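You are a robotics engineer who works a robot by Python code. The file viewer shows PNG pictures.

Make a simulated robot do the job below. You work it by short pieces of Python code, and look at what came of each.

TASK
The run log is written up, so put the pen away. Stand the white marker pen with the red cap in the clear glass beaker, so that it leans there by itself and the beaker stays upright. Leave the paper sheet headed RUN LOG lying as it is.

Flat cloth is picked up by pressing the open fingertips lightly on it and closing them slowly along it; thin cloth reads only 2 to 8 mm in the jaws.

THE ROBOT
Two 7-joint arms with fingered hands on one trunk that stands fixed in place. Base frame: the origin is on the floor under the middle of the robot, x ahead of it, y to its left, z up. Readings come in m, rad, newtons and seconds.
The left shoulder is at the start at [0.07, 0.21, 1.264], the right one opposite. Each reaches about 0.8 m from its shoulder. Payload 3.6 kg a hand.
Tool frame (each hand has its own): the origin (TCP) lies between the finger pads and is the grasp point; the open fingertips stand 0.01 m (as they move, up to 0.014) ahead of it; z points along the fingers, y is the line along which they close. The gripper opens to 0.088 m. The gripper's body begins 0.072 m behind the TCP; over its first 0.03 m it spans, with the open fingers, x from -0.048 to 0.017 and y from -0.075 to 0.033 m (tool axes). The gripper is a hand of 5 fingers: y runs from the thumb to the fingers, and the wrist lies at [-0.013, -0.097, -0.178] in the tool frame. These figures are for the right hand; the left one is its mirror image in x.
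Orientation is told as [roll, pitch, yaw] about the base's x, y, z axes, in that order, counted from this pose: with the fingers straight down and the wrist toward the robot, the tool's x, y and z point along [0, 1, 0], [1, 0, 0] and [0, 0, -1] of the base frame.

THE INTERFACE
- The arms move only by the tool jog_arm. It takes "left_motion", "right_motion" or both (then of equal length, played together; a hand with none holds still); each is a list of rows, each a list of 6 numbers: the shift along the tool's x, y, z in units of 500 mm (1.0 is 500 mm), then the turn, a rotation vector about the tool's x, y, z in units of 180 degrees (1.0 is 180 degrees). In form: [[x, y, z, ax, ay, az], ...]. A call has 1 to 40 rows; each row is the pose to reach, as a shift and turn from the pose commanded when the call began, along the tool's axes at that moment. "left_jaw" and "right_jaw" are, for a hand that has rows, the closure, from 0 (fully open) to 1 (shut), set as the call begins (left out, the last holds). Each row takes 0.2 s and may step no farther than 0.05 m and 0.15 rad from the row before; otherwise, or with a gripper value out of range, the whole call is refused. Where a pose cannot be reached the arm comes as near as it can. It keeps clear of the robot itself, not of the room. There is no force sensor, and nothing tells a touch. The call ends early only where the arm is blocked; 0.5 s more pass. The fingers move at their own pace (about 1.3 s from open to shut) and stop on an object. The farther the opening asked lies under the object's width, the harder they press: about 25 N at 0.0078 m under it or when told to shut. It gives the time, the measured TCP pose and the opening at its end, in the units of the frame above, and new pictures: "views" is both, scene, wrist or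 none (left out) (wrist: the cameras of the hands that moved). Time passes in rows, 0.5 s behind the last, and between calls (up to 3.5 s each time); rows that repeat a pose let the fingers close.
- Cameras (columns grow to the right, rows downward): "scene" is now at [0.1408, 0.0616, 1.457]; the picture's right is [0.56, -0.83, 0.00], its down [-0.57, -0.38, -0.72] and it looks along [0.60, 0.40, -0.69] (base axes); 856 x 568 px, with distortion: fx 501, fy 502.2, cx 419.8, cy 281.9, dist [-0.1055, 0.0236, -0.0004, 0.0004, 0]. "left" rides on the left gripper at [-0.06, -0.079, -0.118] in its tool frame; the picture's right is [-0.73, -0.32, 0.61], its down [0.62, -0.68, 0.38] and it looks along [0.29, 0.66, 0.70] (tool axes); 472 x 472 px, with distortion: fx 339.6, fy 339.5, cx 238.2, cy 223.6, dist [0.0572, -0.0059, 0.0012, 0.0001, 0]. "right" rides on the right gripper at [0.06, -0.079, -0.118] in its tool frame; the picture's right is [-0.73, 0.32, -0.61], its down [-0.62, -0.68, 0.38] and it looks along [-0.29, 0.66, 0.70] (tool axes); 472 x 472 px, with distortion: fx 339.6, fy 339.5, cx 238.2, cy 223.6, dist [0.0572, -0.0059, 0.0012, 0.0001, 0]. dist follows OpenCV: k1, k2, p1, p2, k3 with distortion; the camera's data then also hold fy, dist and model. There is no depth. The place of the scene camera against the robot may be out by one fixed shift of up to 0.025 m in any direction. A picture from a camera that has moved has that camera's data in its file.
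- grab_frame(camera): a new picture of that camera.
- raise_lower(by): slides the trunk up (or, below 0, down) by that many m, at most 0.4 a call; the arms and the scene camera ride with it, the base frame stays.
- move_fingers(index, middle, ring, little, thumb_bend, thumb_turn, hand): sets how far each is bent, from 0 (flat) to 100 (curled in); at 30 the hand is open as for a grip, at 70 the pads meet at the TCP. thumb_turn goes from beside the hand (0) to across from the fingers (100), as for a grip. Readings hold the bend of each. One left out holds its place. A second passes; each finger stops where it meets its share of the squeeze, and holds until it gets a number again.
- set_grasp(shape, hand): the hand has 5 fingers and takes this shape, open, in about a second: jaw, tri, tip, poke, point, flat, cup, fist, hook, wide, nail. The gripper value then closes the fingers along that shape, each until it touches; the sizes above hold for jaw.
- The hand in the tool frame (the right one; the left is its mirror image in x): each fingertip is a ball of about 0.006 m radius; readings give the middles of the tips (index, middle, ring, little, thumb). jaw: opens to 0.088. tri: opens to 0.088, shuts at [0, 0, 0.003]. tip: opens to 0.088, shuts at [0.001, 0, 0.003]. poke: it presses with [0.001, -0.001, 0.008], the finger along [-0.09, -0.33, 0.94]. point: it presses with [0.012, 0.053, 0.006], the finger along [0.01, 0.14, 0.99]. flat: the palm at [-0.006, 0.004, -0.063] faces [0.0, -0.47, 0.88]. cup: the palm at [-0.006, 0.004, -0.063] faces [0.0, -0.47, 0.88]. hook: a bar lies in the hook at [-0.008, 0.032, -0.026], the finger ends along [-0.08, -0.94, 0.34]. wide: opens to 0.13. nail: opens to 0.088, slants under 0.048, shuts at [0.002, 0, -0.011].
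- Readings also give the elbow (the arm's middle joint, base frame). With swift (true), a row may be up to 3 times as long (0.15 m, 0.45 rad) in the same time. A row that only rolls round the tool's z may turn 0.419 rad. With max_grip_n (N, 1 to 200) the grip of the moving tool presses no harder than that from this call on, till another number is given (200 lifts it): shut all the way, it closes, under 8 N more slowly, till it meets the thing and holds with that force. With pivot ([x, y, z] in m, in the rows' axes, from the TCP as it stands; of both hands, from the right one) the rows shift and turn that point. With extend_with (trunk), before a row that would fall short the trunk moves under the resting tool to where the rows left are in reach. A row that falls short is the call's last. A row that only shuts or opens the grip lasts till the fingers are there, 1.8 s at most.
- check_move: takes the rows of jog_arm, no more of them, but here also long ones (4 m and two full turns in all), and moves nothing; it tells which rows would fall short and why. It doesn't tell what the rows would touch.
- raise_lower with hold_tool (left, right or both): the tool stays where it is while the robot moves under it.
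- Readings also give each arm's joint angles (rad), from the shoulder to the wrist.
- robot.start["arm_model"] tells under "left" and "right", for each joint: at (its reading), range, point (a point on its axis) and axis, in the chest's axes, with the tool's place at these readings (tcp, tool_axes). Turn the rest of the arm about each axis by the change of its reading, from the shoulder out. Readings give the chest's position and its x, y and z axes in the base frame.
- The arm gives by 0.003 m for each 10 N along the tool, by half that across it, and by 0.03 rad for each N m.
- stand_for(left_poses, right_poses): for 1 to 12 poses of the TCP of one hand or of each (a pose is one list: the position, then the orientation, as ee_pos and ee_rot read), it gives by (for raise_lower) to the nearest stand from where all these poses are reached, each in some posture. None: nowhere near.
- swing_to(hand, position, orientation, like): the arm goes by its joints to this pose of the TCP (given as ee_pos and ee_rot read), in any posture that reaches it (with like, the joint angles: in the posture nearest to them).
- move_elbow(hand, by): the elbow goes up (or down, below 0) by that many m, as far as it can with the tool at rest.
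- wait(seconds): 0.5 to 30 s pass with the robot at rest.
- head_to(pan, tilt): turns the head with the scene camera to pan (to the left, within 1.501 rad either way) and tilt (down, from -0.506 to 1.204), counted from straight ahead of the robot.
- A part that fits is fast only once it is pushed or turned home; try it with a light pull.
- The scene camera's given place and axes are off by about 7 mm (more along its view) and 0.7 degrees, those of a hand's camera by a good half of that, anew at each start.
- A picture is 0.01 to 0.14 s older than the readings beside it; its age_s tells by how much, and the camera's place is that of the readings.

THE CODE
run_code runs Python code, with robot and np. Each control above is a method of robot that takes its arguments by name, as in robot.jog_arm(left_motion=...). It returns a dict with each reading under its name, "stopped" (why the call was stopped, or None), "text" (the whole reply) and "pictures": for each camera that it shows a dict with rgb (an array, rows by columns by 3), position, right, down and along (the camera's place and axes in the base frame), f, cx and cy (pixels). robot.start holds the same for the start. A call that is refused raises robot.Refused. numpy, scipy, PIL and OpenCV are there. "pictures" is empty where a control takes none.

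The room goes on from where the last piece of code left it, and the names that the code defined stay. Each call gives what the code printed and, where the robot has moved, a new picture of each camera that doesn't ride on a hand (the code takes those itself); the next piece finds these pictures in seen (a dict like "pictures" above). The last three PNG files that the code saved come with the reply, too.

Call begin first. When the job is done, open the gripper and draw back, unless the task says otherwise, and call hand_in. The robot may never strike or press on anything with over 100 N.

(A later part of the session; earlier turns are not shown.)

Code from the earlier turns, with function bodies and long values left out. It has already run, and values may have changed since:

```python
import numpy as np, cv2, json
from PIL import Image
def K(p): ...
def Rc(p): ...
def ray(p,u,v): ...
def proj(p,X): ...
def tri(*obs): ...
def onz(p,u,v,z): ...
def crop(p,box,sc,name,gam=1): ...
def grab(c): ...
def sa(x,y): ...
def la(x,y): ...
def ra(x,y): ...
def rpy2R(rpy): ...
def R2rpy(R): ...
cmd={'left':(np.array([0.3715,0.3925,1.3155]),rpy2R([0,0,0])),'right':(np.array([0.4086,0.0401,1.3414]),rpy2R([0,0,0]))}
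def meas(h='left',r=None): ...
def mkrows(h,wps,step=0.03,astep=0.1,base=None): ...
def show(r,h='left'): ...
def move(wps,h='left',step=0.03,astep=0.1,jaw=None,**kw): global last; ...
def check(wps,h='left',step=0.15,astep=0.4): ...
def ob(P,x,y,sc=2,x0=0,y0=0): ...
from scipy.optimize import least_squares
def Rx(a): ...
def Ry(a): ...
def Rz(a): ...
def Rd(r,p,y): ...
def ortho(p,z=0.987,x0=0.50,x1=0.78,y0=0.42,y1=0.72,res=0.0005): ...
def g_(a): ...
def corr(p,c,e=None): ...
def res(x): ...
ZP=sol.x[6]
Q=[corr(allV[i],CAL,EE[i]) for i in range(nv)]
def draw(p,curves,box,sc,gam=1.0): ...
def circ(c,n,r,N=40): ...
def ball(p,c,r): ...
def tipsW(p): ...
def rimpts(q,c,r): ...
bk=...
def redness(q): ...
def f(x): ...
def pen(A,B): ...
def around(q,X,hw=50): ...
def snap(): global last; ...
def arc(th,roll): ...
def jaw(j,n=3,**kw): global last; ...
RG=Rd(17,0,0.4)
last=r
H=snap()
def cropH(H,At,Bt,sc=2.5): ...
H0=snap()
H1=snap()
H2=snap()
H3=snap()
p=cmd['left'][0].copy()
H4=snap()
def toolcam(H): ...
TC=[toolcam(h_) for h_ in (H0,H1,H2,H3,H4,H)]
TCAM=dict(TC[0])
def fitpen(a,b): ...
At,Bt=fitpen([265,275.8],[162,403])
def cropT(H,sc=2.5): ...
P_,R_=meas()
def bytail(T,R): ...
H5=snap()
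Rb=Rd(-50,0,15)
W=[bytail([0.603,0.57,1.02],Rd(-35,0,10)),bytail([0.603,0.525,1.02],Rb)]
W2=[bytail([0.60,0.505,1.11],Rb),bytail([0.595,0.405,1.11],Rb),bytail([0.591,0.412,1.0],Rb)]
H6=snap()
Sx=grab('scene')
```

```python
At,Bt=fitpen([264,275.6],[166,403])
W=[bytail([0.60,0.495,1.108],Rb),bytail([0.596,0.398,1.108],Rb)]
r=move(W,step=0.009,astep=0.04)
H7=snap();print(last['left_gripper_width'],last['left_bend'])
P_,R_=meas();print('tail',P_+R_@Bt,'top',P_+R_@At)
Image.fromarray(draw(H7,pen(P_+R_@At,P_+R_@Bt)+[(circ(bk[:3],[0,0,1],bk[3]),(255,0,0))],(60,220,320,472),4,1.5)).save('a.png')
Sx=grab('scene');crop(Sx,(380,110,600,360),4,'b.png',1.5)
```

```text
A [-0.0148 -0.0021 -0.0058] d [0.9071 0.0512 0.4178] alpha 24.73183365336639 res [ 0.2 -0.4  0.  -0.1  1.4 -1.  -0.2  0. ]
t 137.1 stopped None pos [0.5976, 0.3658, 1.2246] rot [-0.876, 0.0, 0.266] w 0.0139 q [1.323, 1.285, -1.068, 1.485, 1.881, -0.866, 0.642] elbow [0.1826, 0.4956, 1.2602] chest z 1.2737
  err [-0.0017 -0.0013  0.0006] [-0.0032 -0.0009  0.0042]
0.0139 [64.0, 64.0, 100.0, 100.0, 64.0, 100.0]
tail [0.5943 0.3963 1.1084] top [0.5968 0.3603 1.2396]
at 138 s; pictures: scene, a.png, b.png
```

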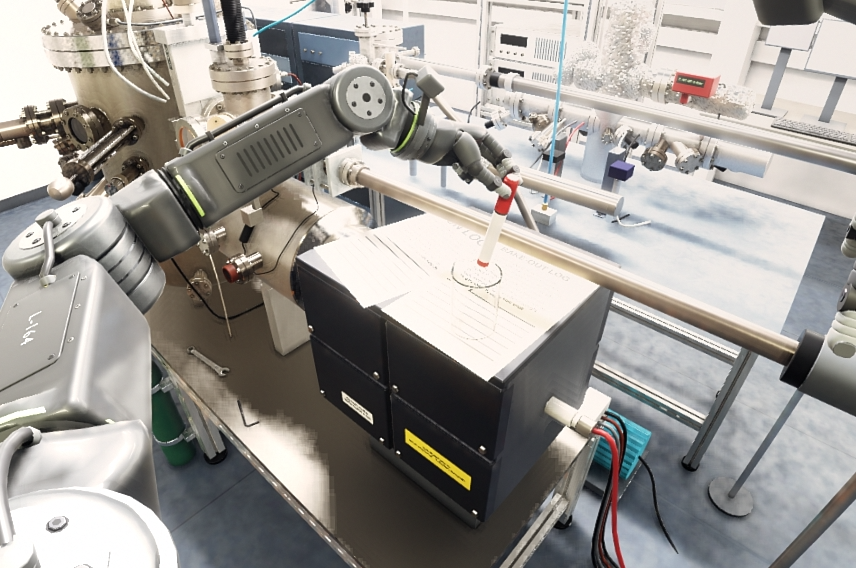

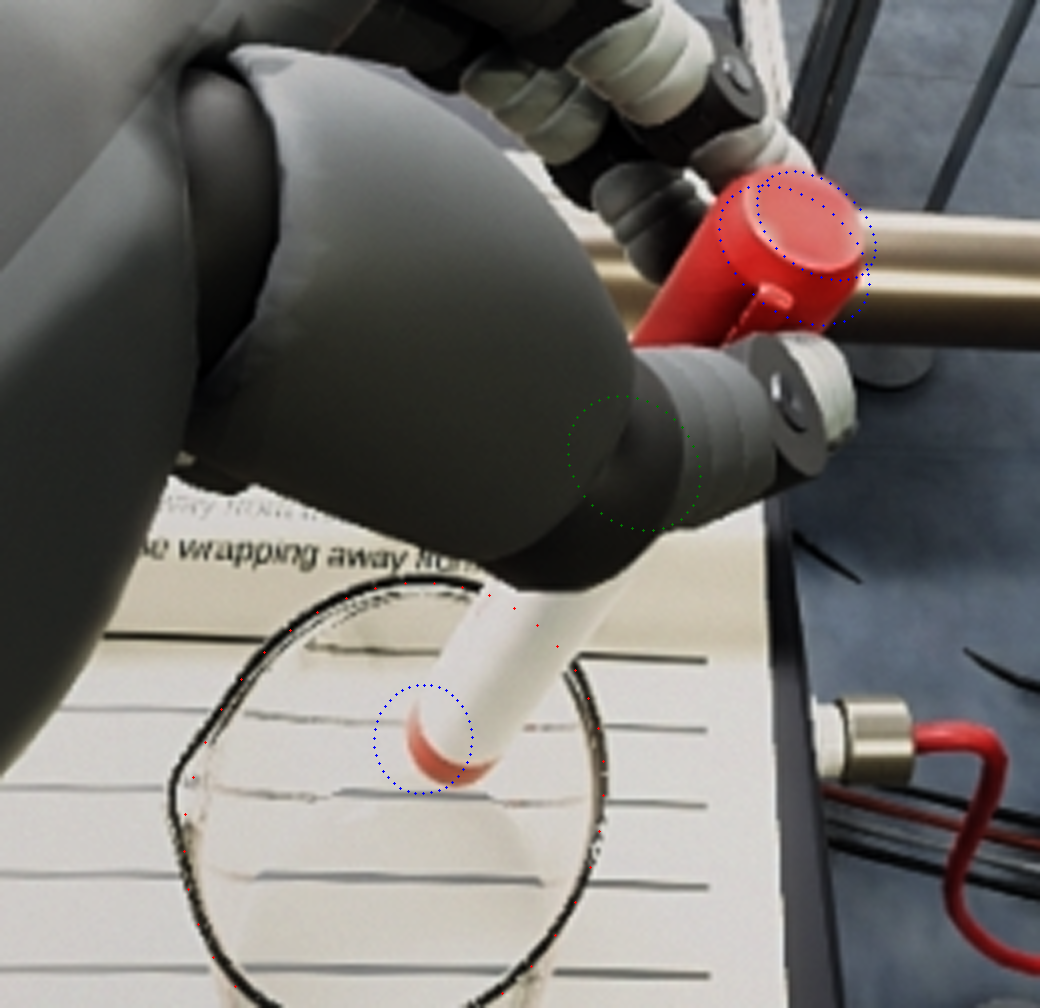

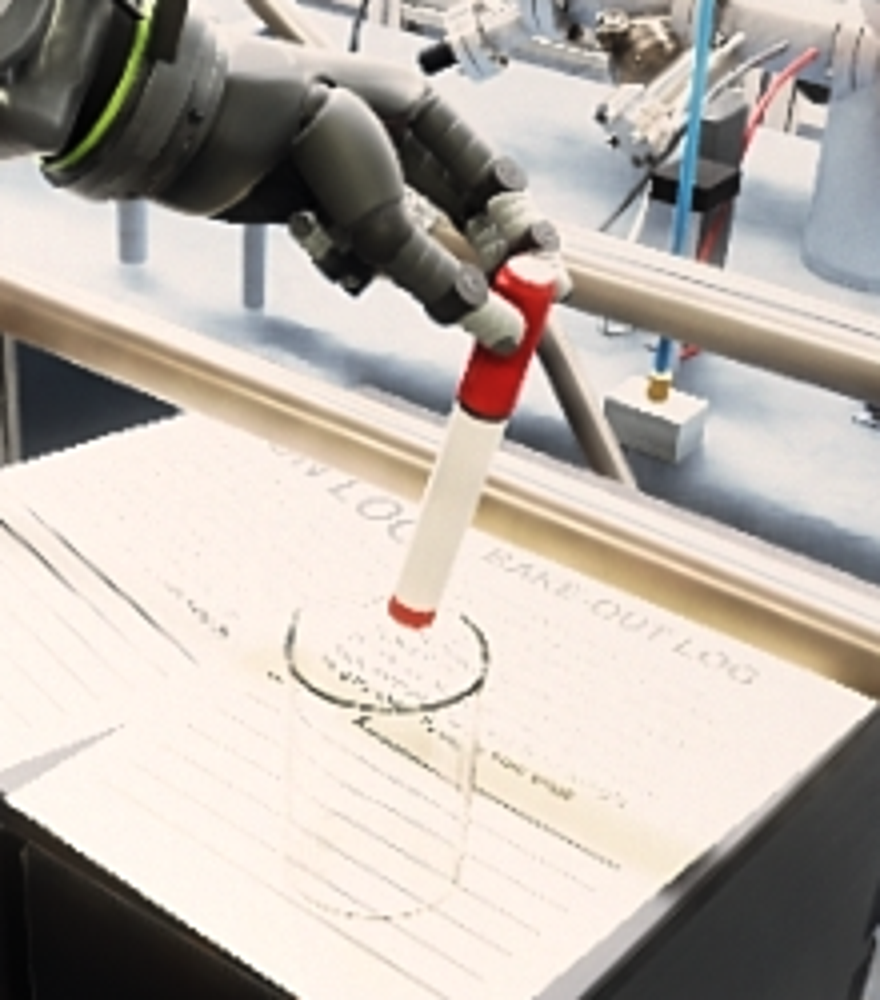

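```python
At,Bt=fitpen([261.5,275.5],[173.5,402.7])
Rb=Rd(-46,0,15)
d=Rb@(Bt-At)/0.136;print('pen dir',d,np.degrees(np.arccos(-d[2])))
W=[bytail([0.5955,0.403,1.085],Rb),bytail([0.5955,0.410,1.04],Rb)]
r=move(W,step=0.008,astep=0.04)
H8=snap();print(last['left_gripper_width'],last['left_bend'])
P_,R_=meas();print('tail',P_+R_@Bt,'top',P_+R_@At)
Image.fromarray(draw(H8,pen(P_+R_@At,P_+R_@Bt)+[(circ(bk[:3],[0,0,1],bk[3]),(255,0,0))],(60,220,320,472),4,1.5)).save('a.png')
Sx=grab('scene');crop(Sx,(400,160,580,360),5,'b.png',1.5)
```

```text
A [-0.0142 -0.002  -0.0069] d [0.8875 0.0451 0.4586] alpha 27.32518398294027 res [ 0.3 -0.4  0.1 -0.1  1.6 -1.  -0.4  0. ]
pen dir [-0.0306  0.2886 -0.957 ] 16.868439434736196
t 140.0 stopped None pos [0.5975, 0.3766, 1.1571] rot [-0.803, -0.001, 0.263] w 0.0139 q [1.196, 1.297, -1.096, 1.489, 1.871, -0.759, 0.548] elbow [0.1761, 0.5, 1.2453] chest z 1.2737
  err [-0.0028  0.0006  0.002 ] [ 0.0001 -0.001   0.0012]
0.0139 [64.0, 64.0, 100.0, 100.0, 64.0, 100.0]
tail [0.5927 0.4107 1.0419] top [0.5968 0.3714 1.172 ]
at 140 s; pictures: scene, a.png, b.png
```

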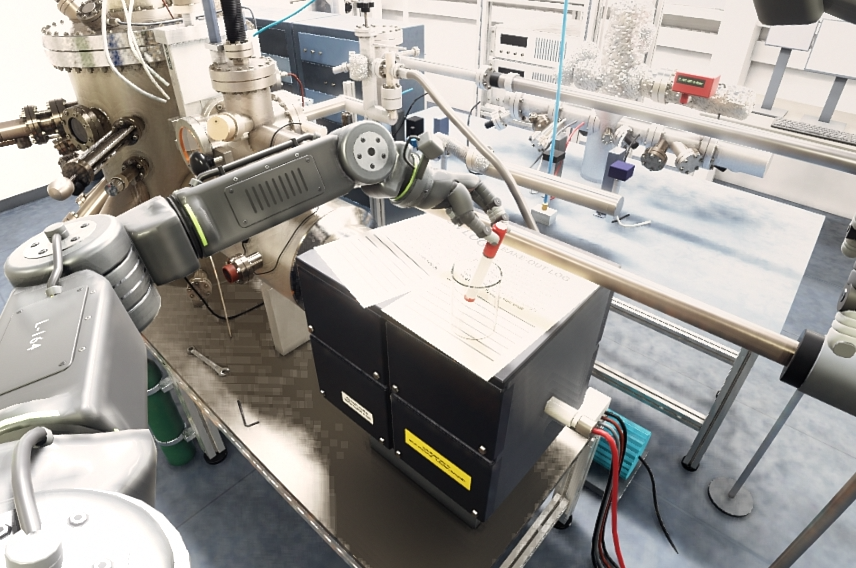

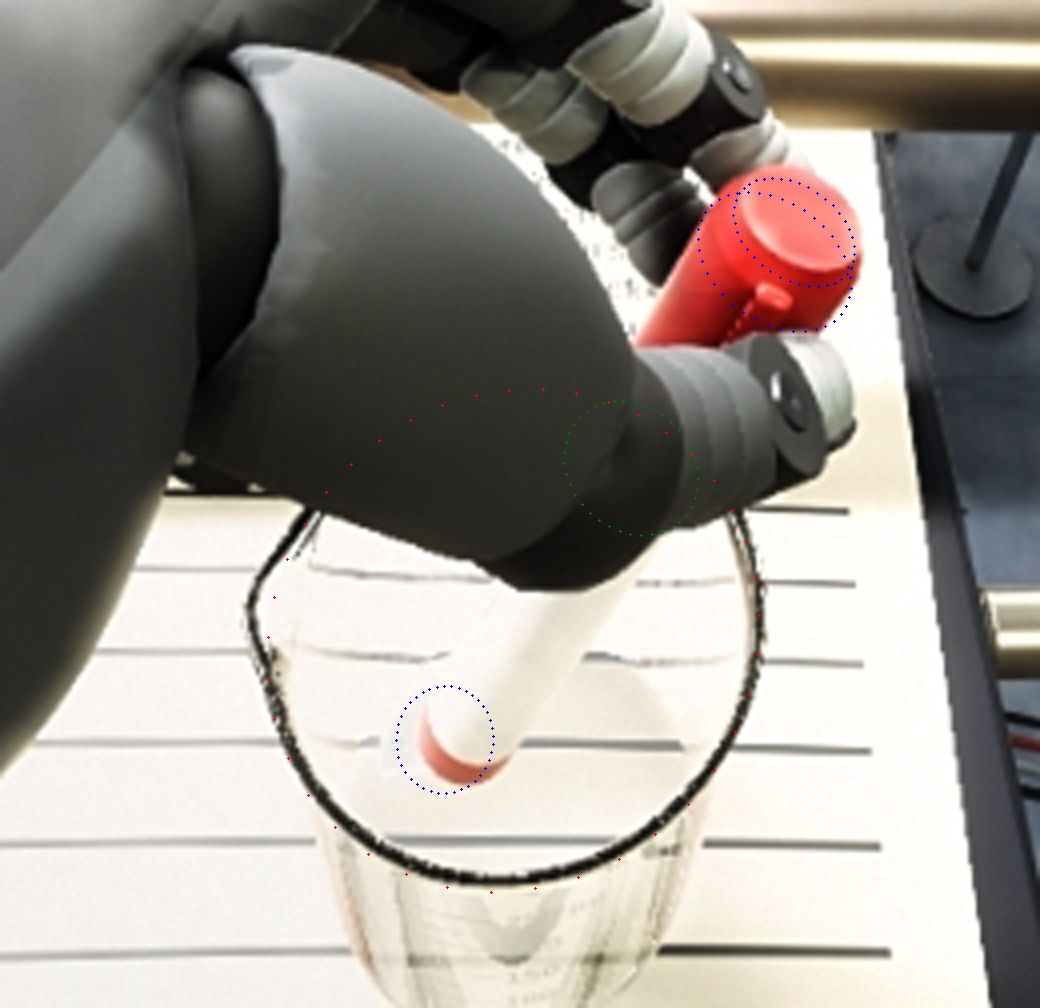

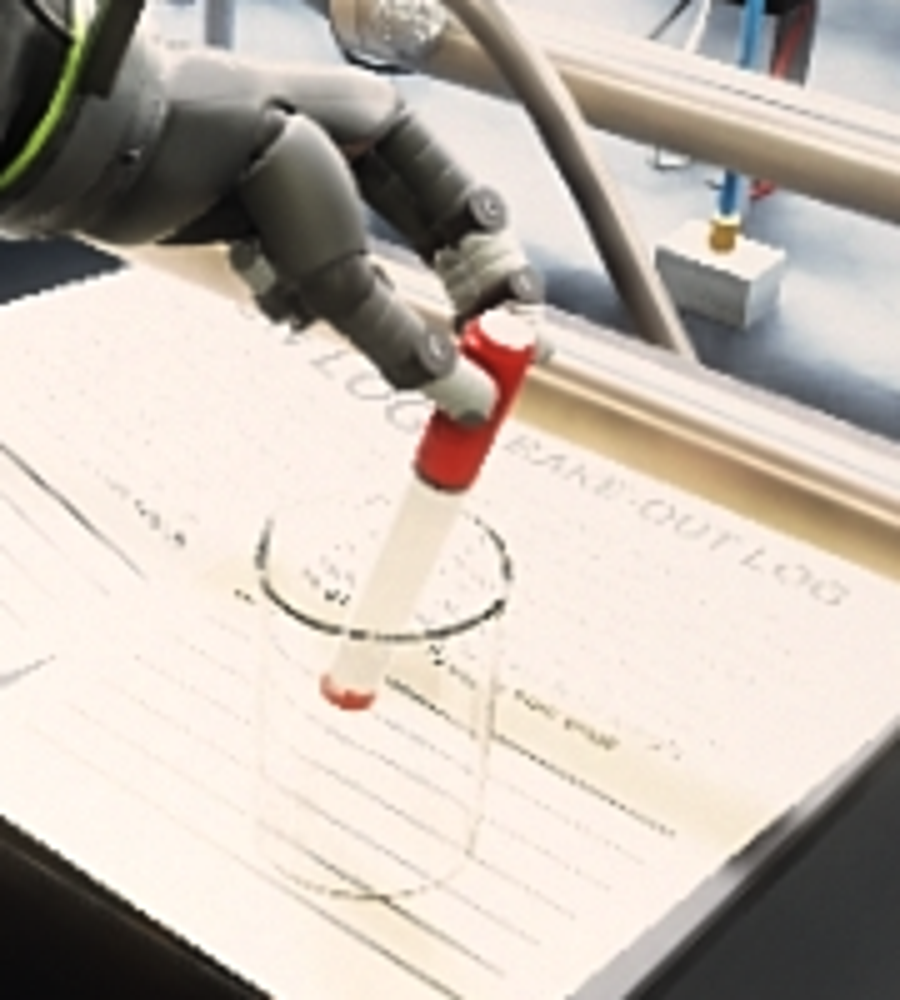

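```python
At,Bt=fitpen([259.5,275],[176.6,402.8])
Rb=Rd(-40,0,12)
d=Rb@(Bt-At)/0.136;print('pen dir',d,np.degrees(np.arccos(-d[2])))
W=[bytail([0.5955,0.413,1.02],Rb),bytail([0.595,0.416,1.005],Rb)]
r=move(W,step=0.005,astep=0.03)
H9=snap();print(last['left_gripper_width'],last['left_bend'])
P_,R_=meas();print('tail',P_+R_@Bt,'top',P_+R_@At,[tipsW(H9)[i] for i in range(5)])
Image.fromarray(draw(H9,pen(P_+R_@At,P_+R_@Bt)+[(circ(bk[:3],[0,0,1],bk[3]),(255,0,0)),(circ([bk[0],bk[1],ZP+0.002],[0,0,1],0.032),(255,0,255))],(80,220,340,472),4,1.5)).save('a.png')
Sx=grab('scene');crop(Sx,(400,160,580,360),5,'b.png',1.5)
```

```text
A [-0.0139 -0.0018 -0.0078] d [0.8776 0.0398 0.4777] alpha 28.55935148302714 res [ 0.3 -0.4  0.1 -0.1  1.8 -0.9 -0.6  0. ]
pen dir [-0.037   0.3655 -0.9301] 21.55603249920463
t 142.6 stopped None pos [0.5998, 0.3714, 1.1184] rot [-0.701, 0.001, 0.213] w 0.0139 q [1.166, 1.258, -1.121, 1.47, 1.801, -0.764, 0.489] elbow [0.1846, 0.4943, 1.2374] chest z 1.2737
  err [-0.0008 -0.0008  0.0018] [-0.003   0.0004  0.0036]
0.0139 [64.0, 64.0, 100.0, 100.0, 64.0, 100.0]
tail [0.5936 0.4153 1.0067] top [0.5992 0.3656 1.1332] [array([0.6132, 0.3664, 1.1189]), array([0.6113, 0.3774, 1.1117]), array([0.5851, 0.4209, 1.1471]), array([0.5818, 0.4303, 1.1431]), array([0.5881, 0.3669, 1.1164])]
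at 143 s; pictures: scene, a.png, b.png
```

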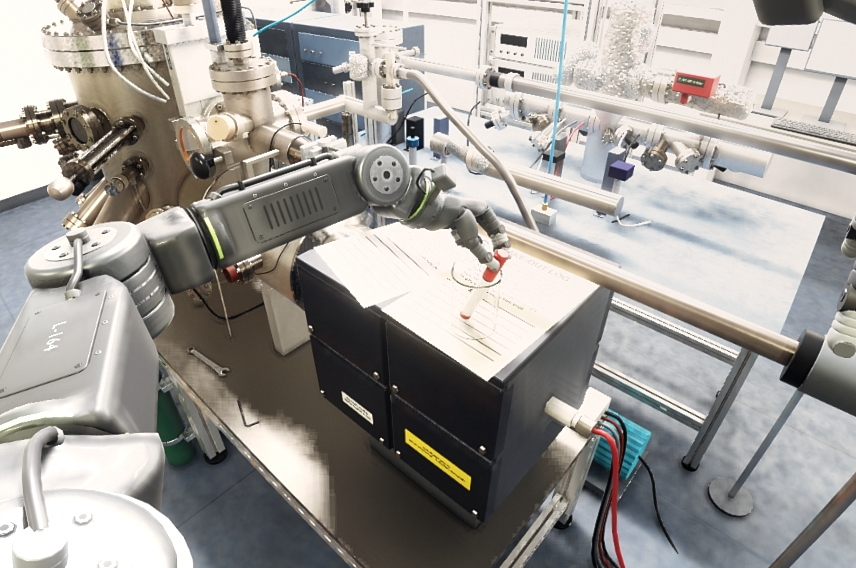

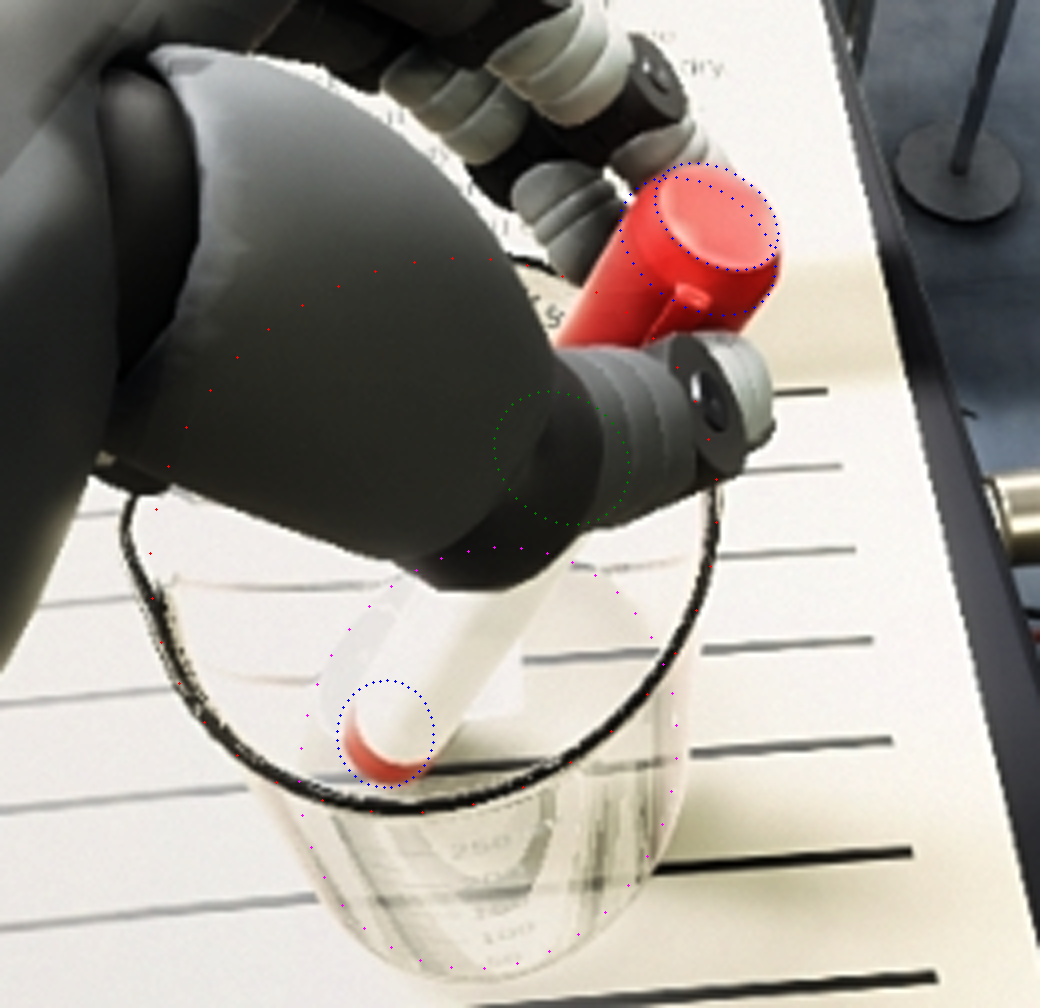

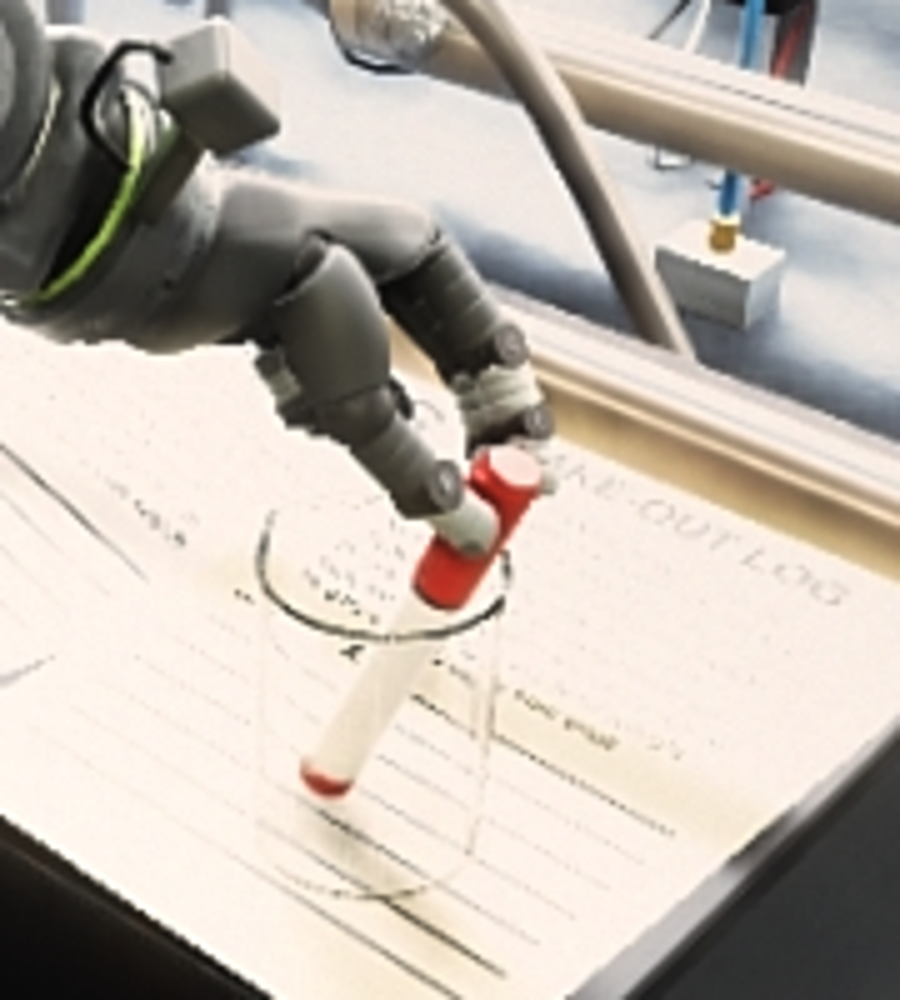

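```python
r=move([(cmd['left'][0]+[0,0.001,-0.007],Rb)],step=0.003)
P_,R_=meas();print('tail',P_+R_@Bt)
Ha=snap()
jaw(0.76,n=4)
jaw(0.68,n=4)
jaw(0.55,n=4)
Hb=snap()
Image.fromarray(np.hstack([draw(h_,[(circ(bk[:3],[0,0,1],bk[3]),(255,0,0))],(80,200,340,472),3,1.5) for h_ in (Ha,Hb)])).save('a.png')
Sx=grab('scene');crop(Sx,(400,160,580,360),5,'b.png',1.5)
```

```text
t 144.1 stopped None pos [0.6002, 0.3721, 1.113] rot [-0.7, 0.002, 0.215] w 0.0139 q [1.152, 1.257, -1.121, 1.466, 1.806, -0.752, 0.478] elbow [0.1865, 0.4951, 1.2375] chest z 1.2737
  err [-0.0004 -0.0011  0.0034] [-0.0022  0.0016  0.0056]
tail [0.5942 0.4156 1.0013]
jaw 0.76 {} t 146.5 w 0.0222 [61.0, 61.0, 95.0, 97.0, 61.0, 100.0] [[-0.0081, 0.0165, 0.0028], [0.0067, 0.0162, 0.0032], [0.0, -0.0174, 0.0016]] None
jaw 0.68 {} t 147.7 w 0.0286 [58.0, 57.0, 95.0, 96.0, 58.0, 100.0] [[-0.0083, 0.0201, 0.003], [0.0069, 0.0198, 0.0032], [0.0008, -0.0206, 0.0018]] None
jaw 0.55 {} t 148.9 w 0.0391 [52.0, 53.0, 95.0, 96.0, 53.0, 100.0] [[-0.0067, 0.0256, 0.0033], [0.008, 0.025, 0.0027], [0.0002, -0.0261, 0.0022]] None
at 149 s; pictures: scene, a.png, b.png
```

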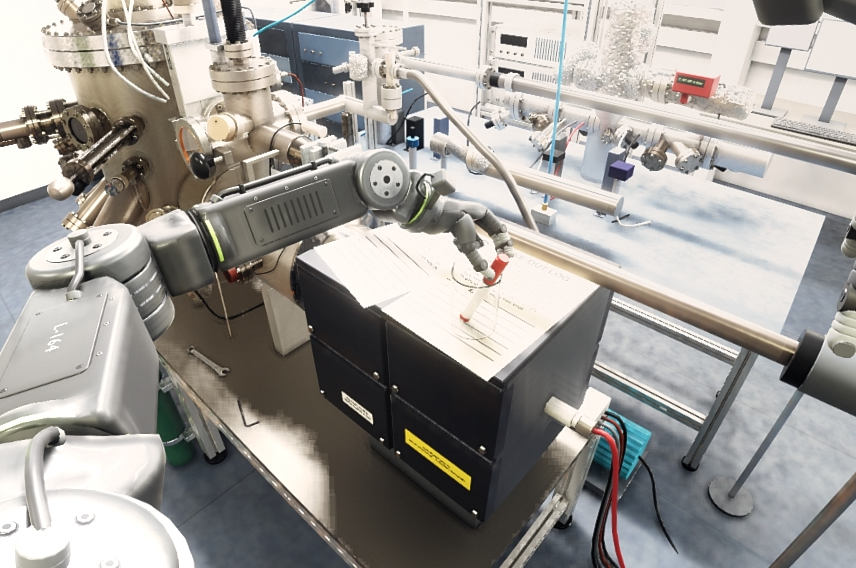

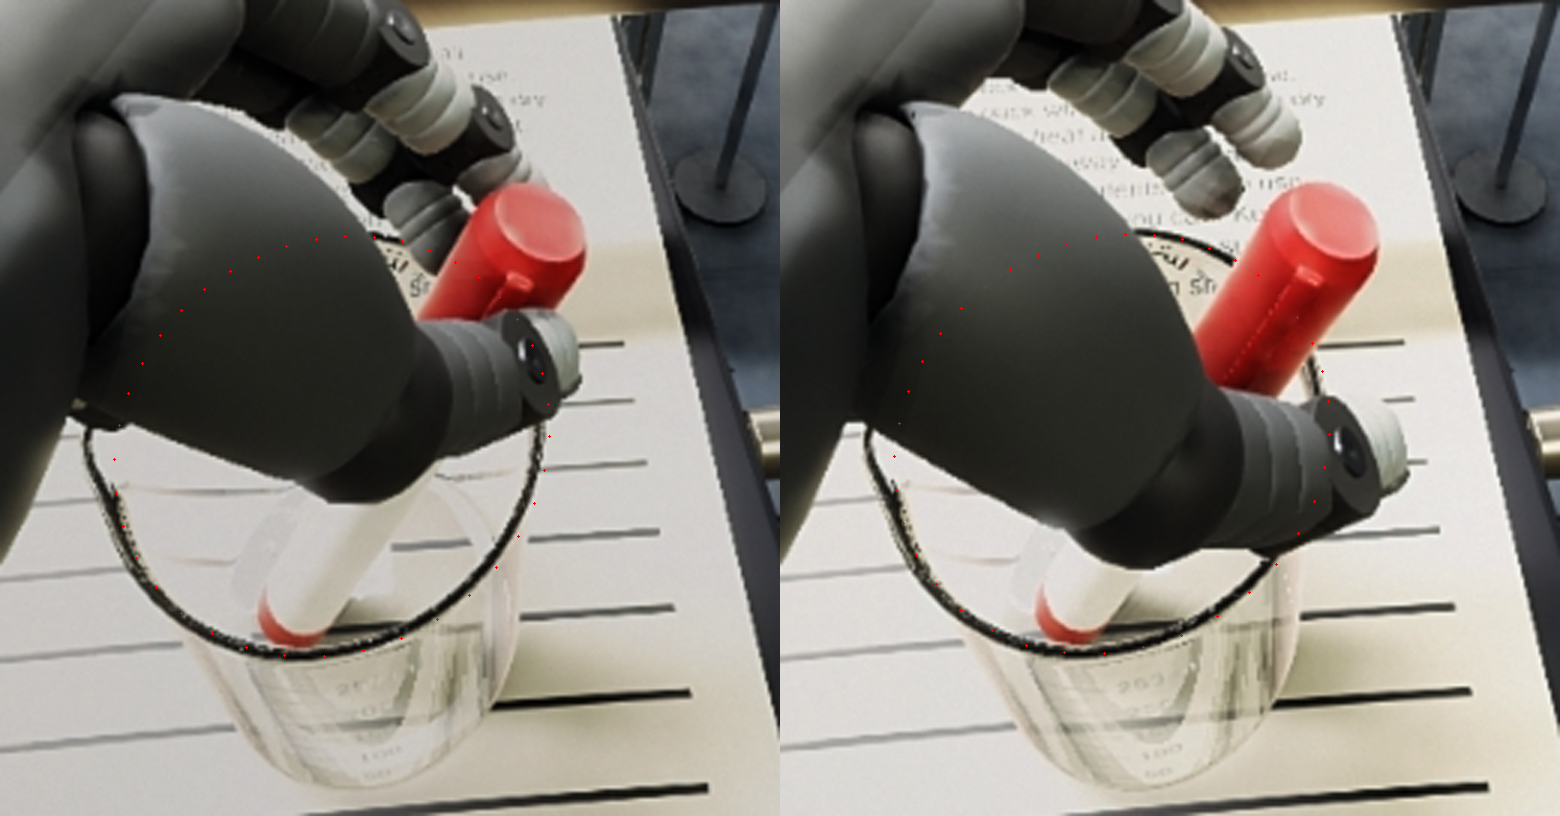

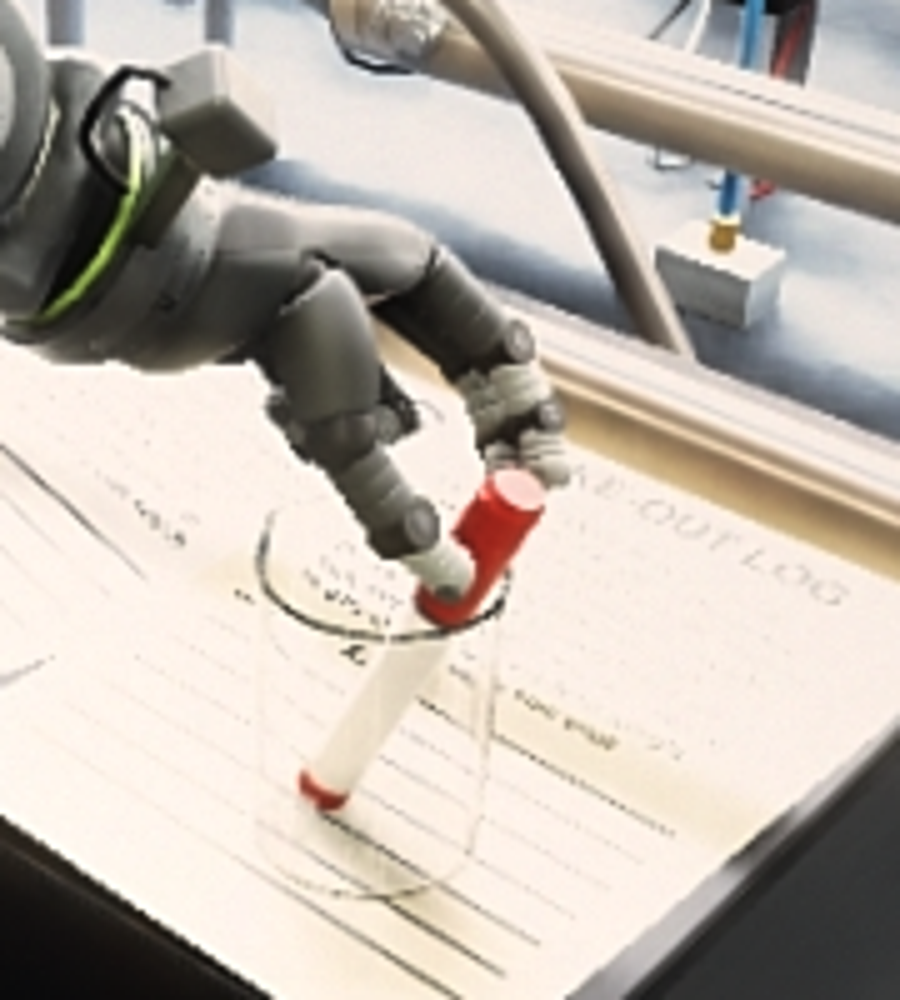

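```python
p=cmd['left'][0]
r=move([(p-Rb[:,2]*0.05,Rb),(p-Rb[:,2]*0.07+[-0.02,0,0.04],Rb)],step=0.01)
r=move([([0.55,0.50,1.18],Rd(0,5,-10))],step=0.02,astep=0.08)
jaw(0.0,max_grip_n=200)
robot.wait(seconds=5)
F1=snap()
r=move([([0.44,0.50,1.22],Rd(0,0,0))],step=0.02,astep=0.08)
F2=snap()
Image.fromarray(np.hstack([draw(h_,[(circ(bk[:3],[0,0,1],bk[3]),(255,0,0))],(232,20,472,300),3,1.8) for h_ in (F1,F2)])).save('a.png')
Image.fromarray(g_(np.hstack([ortho(Q[8],z=ZP)[0],ortho(F2,z=ZP)[0]]))).save('c.png')
Sx=grab('scene');crop(Sx,(280,180,580,400),4,'b.png',1.5)
```

```text
t 152.3 stopped None pos [0.5697, 0.4179, 1.2043] rot [-0.699, 0.002, 0.213] w 0.0394 q [1.276, 1.344, -1.005, 1.438, 1.868, -1.007, 0.45] elbow [0.1634, 0.5032, 1.2614] chest z 1.2737
  err [-0.0016  0.0007  0.0011] [-0.0013  0.0018  0.0036]
t 155.0 stopped None pos [0.5496, 0.4989, 1.1821] rot [0.002, 0.088, -0.171] w 0.0394 q [1.463, 1.243, -1.093, 1.272, 1.513, -1.368, -0.169] elbow [0.1942, 0.49, 1.2742] chest z 1.2748
  err [-0.0004 -0.0011  0.0021] [0.0021 0.0004 0.0034]
jaw 0.0 {'max_grip_n': 200} t 160.6 w 0.0806 [31.0, 30.0, 95.0, 96.0, 36.0, 98.0] [[-0.0068, 0.0475, 0.0029], [0.0074, 0.0495, 0.0026], [0.0002, -0.0502, 0.0011]] None
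t 168.3 stopped None pos [0.4381, 0.4995, 1.2229] rot [0.0, -0.003, -0.004] w 0.0806 q [1.447, 1.66, -1.04, 1.773, 1.585, -1.323, 0.124] elbow [0.071, 0.5179, 1.2864] chest z 1.2714
  err [-0.0019 -0.0005  0.0029] [-0.    -0.003 -0.004]
at 171 s; pictures: scene, a.png, c.png, b.png
```

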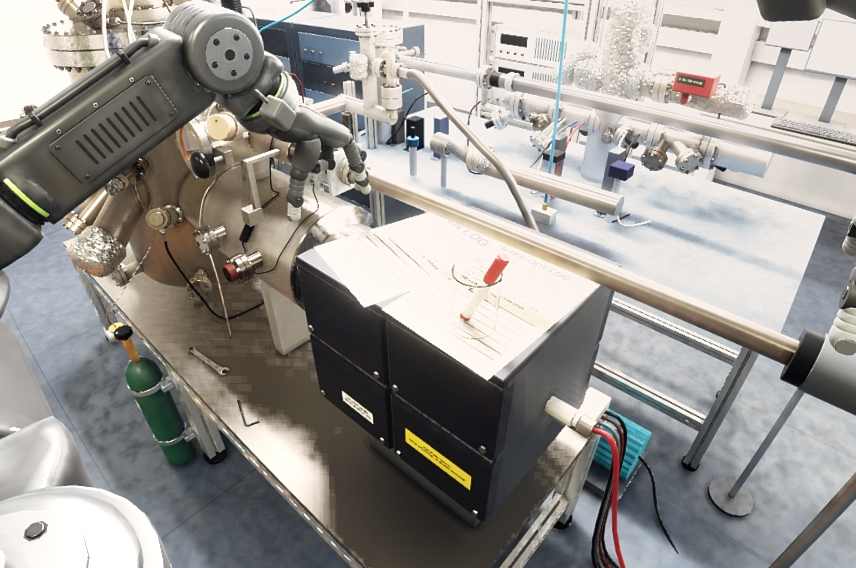

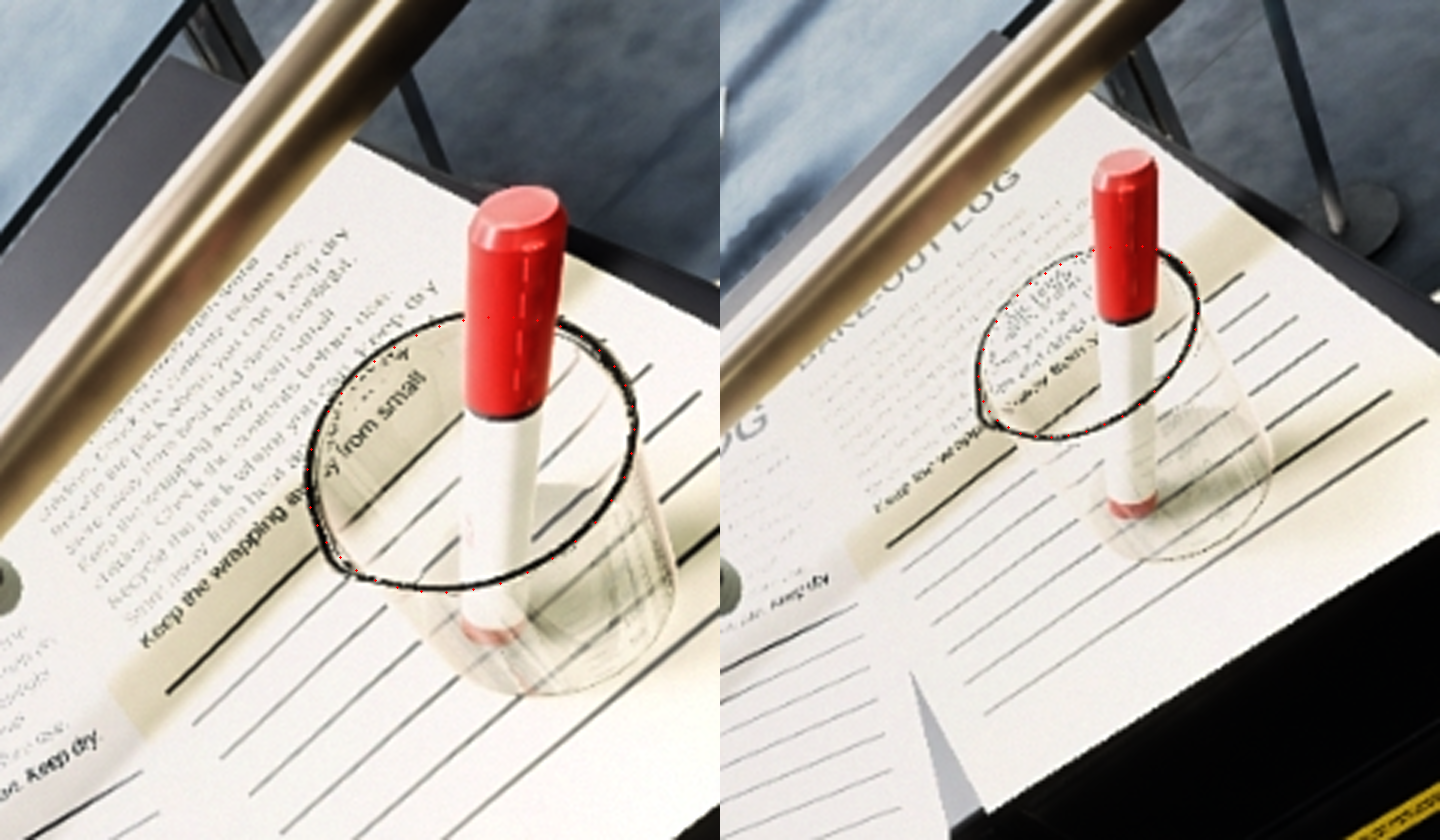

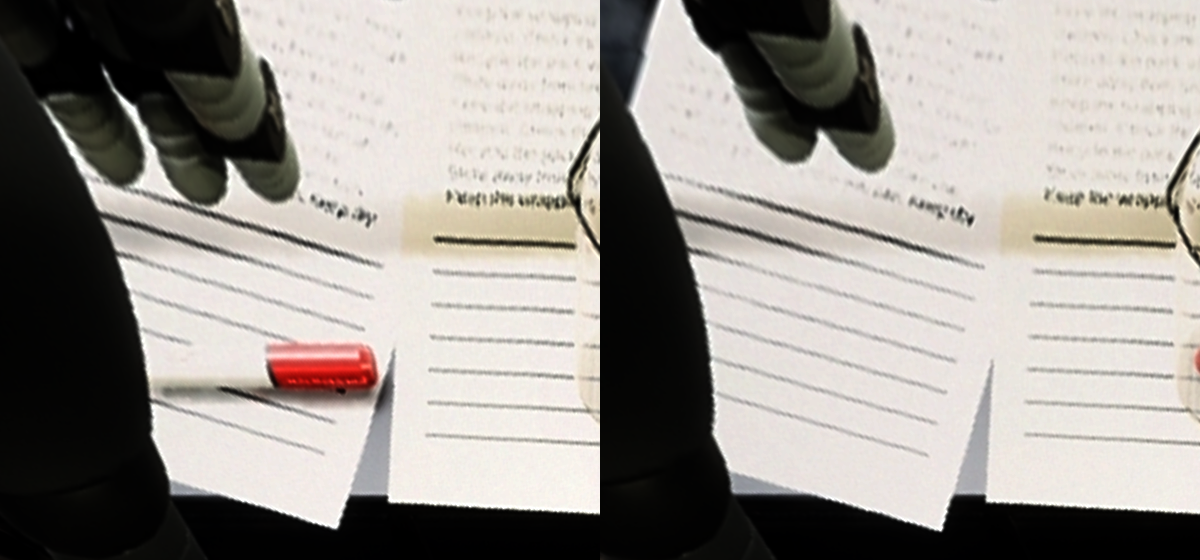

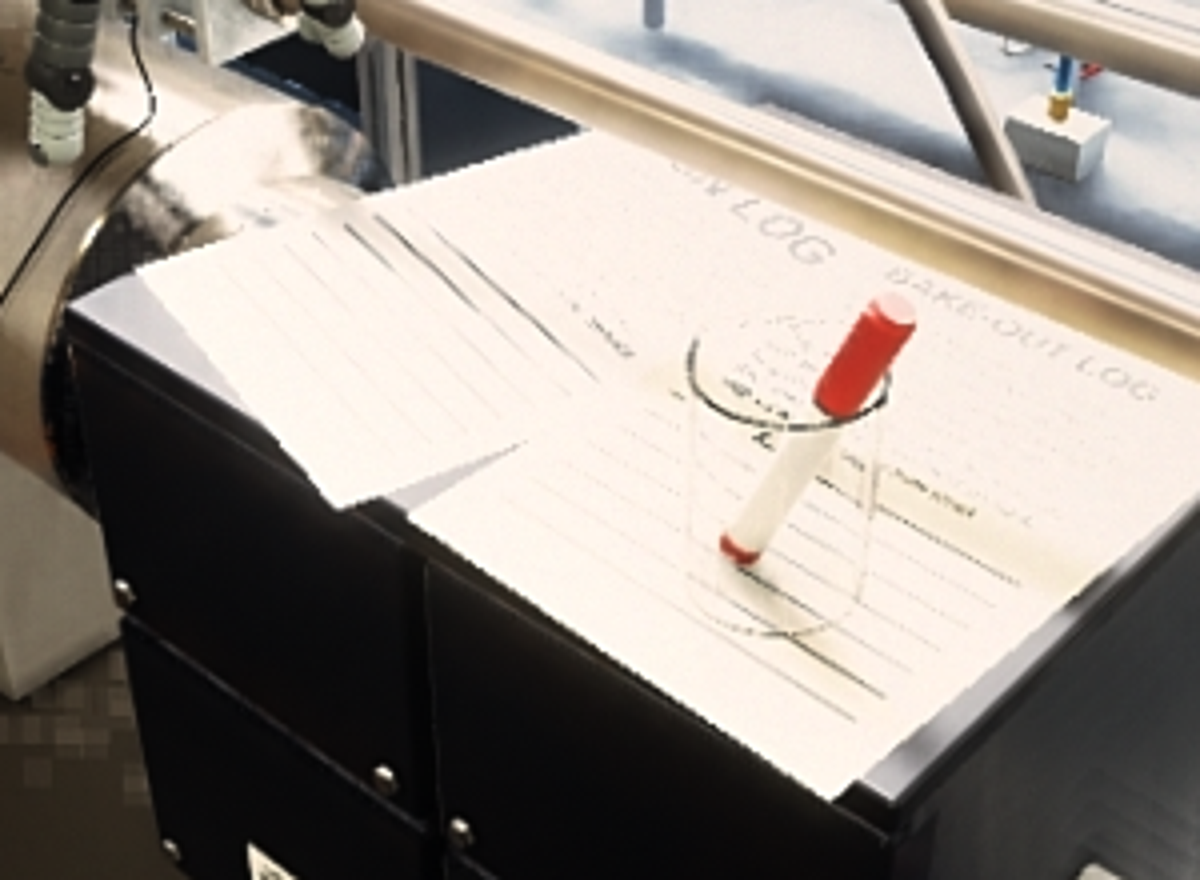

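Request:
hand_in()

```text
Handed in.
```

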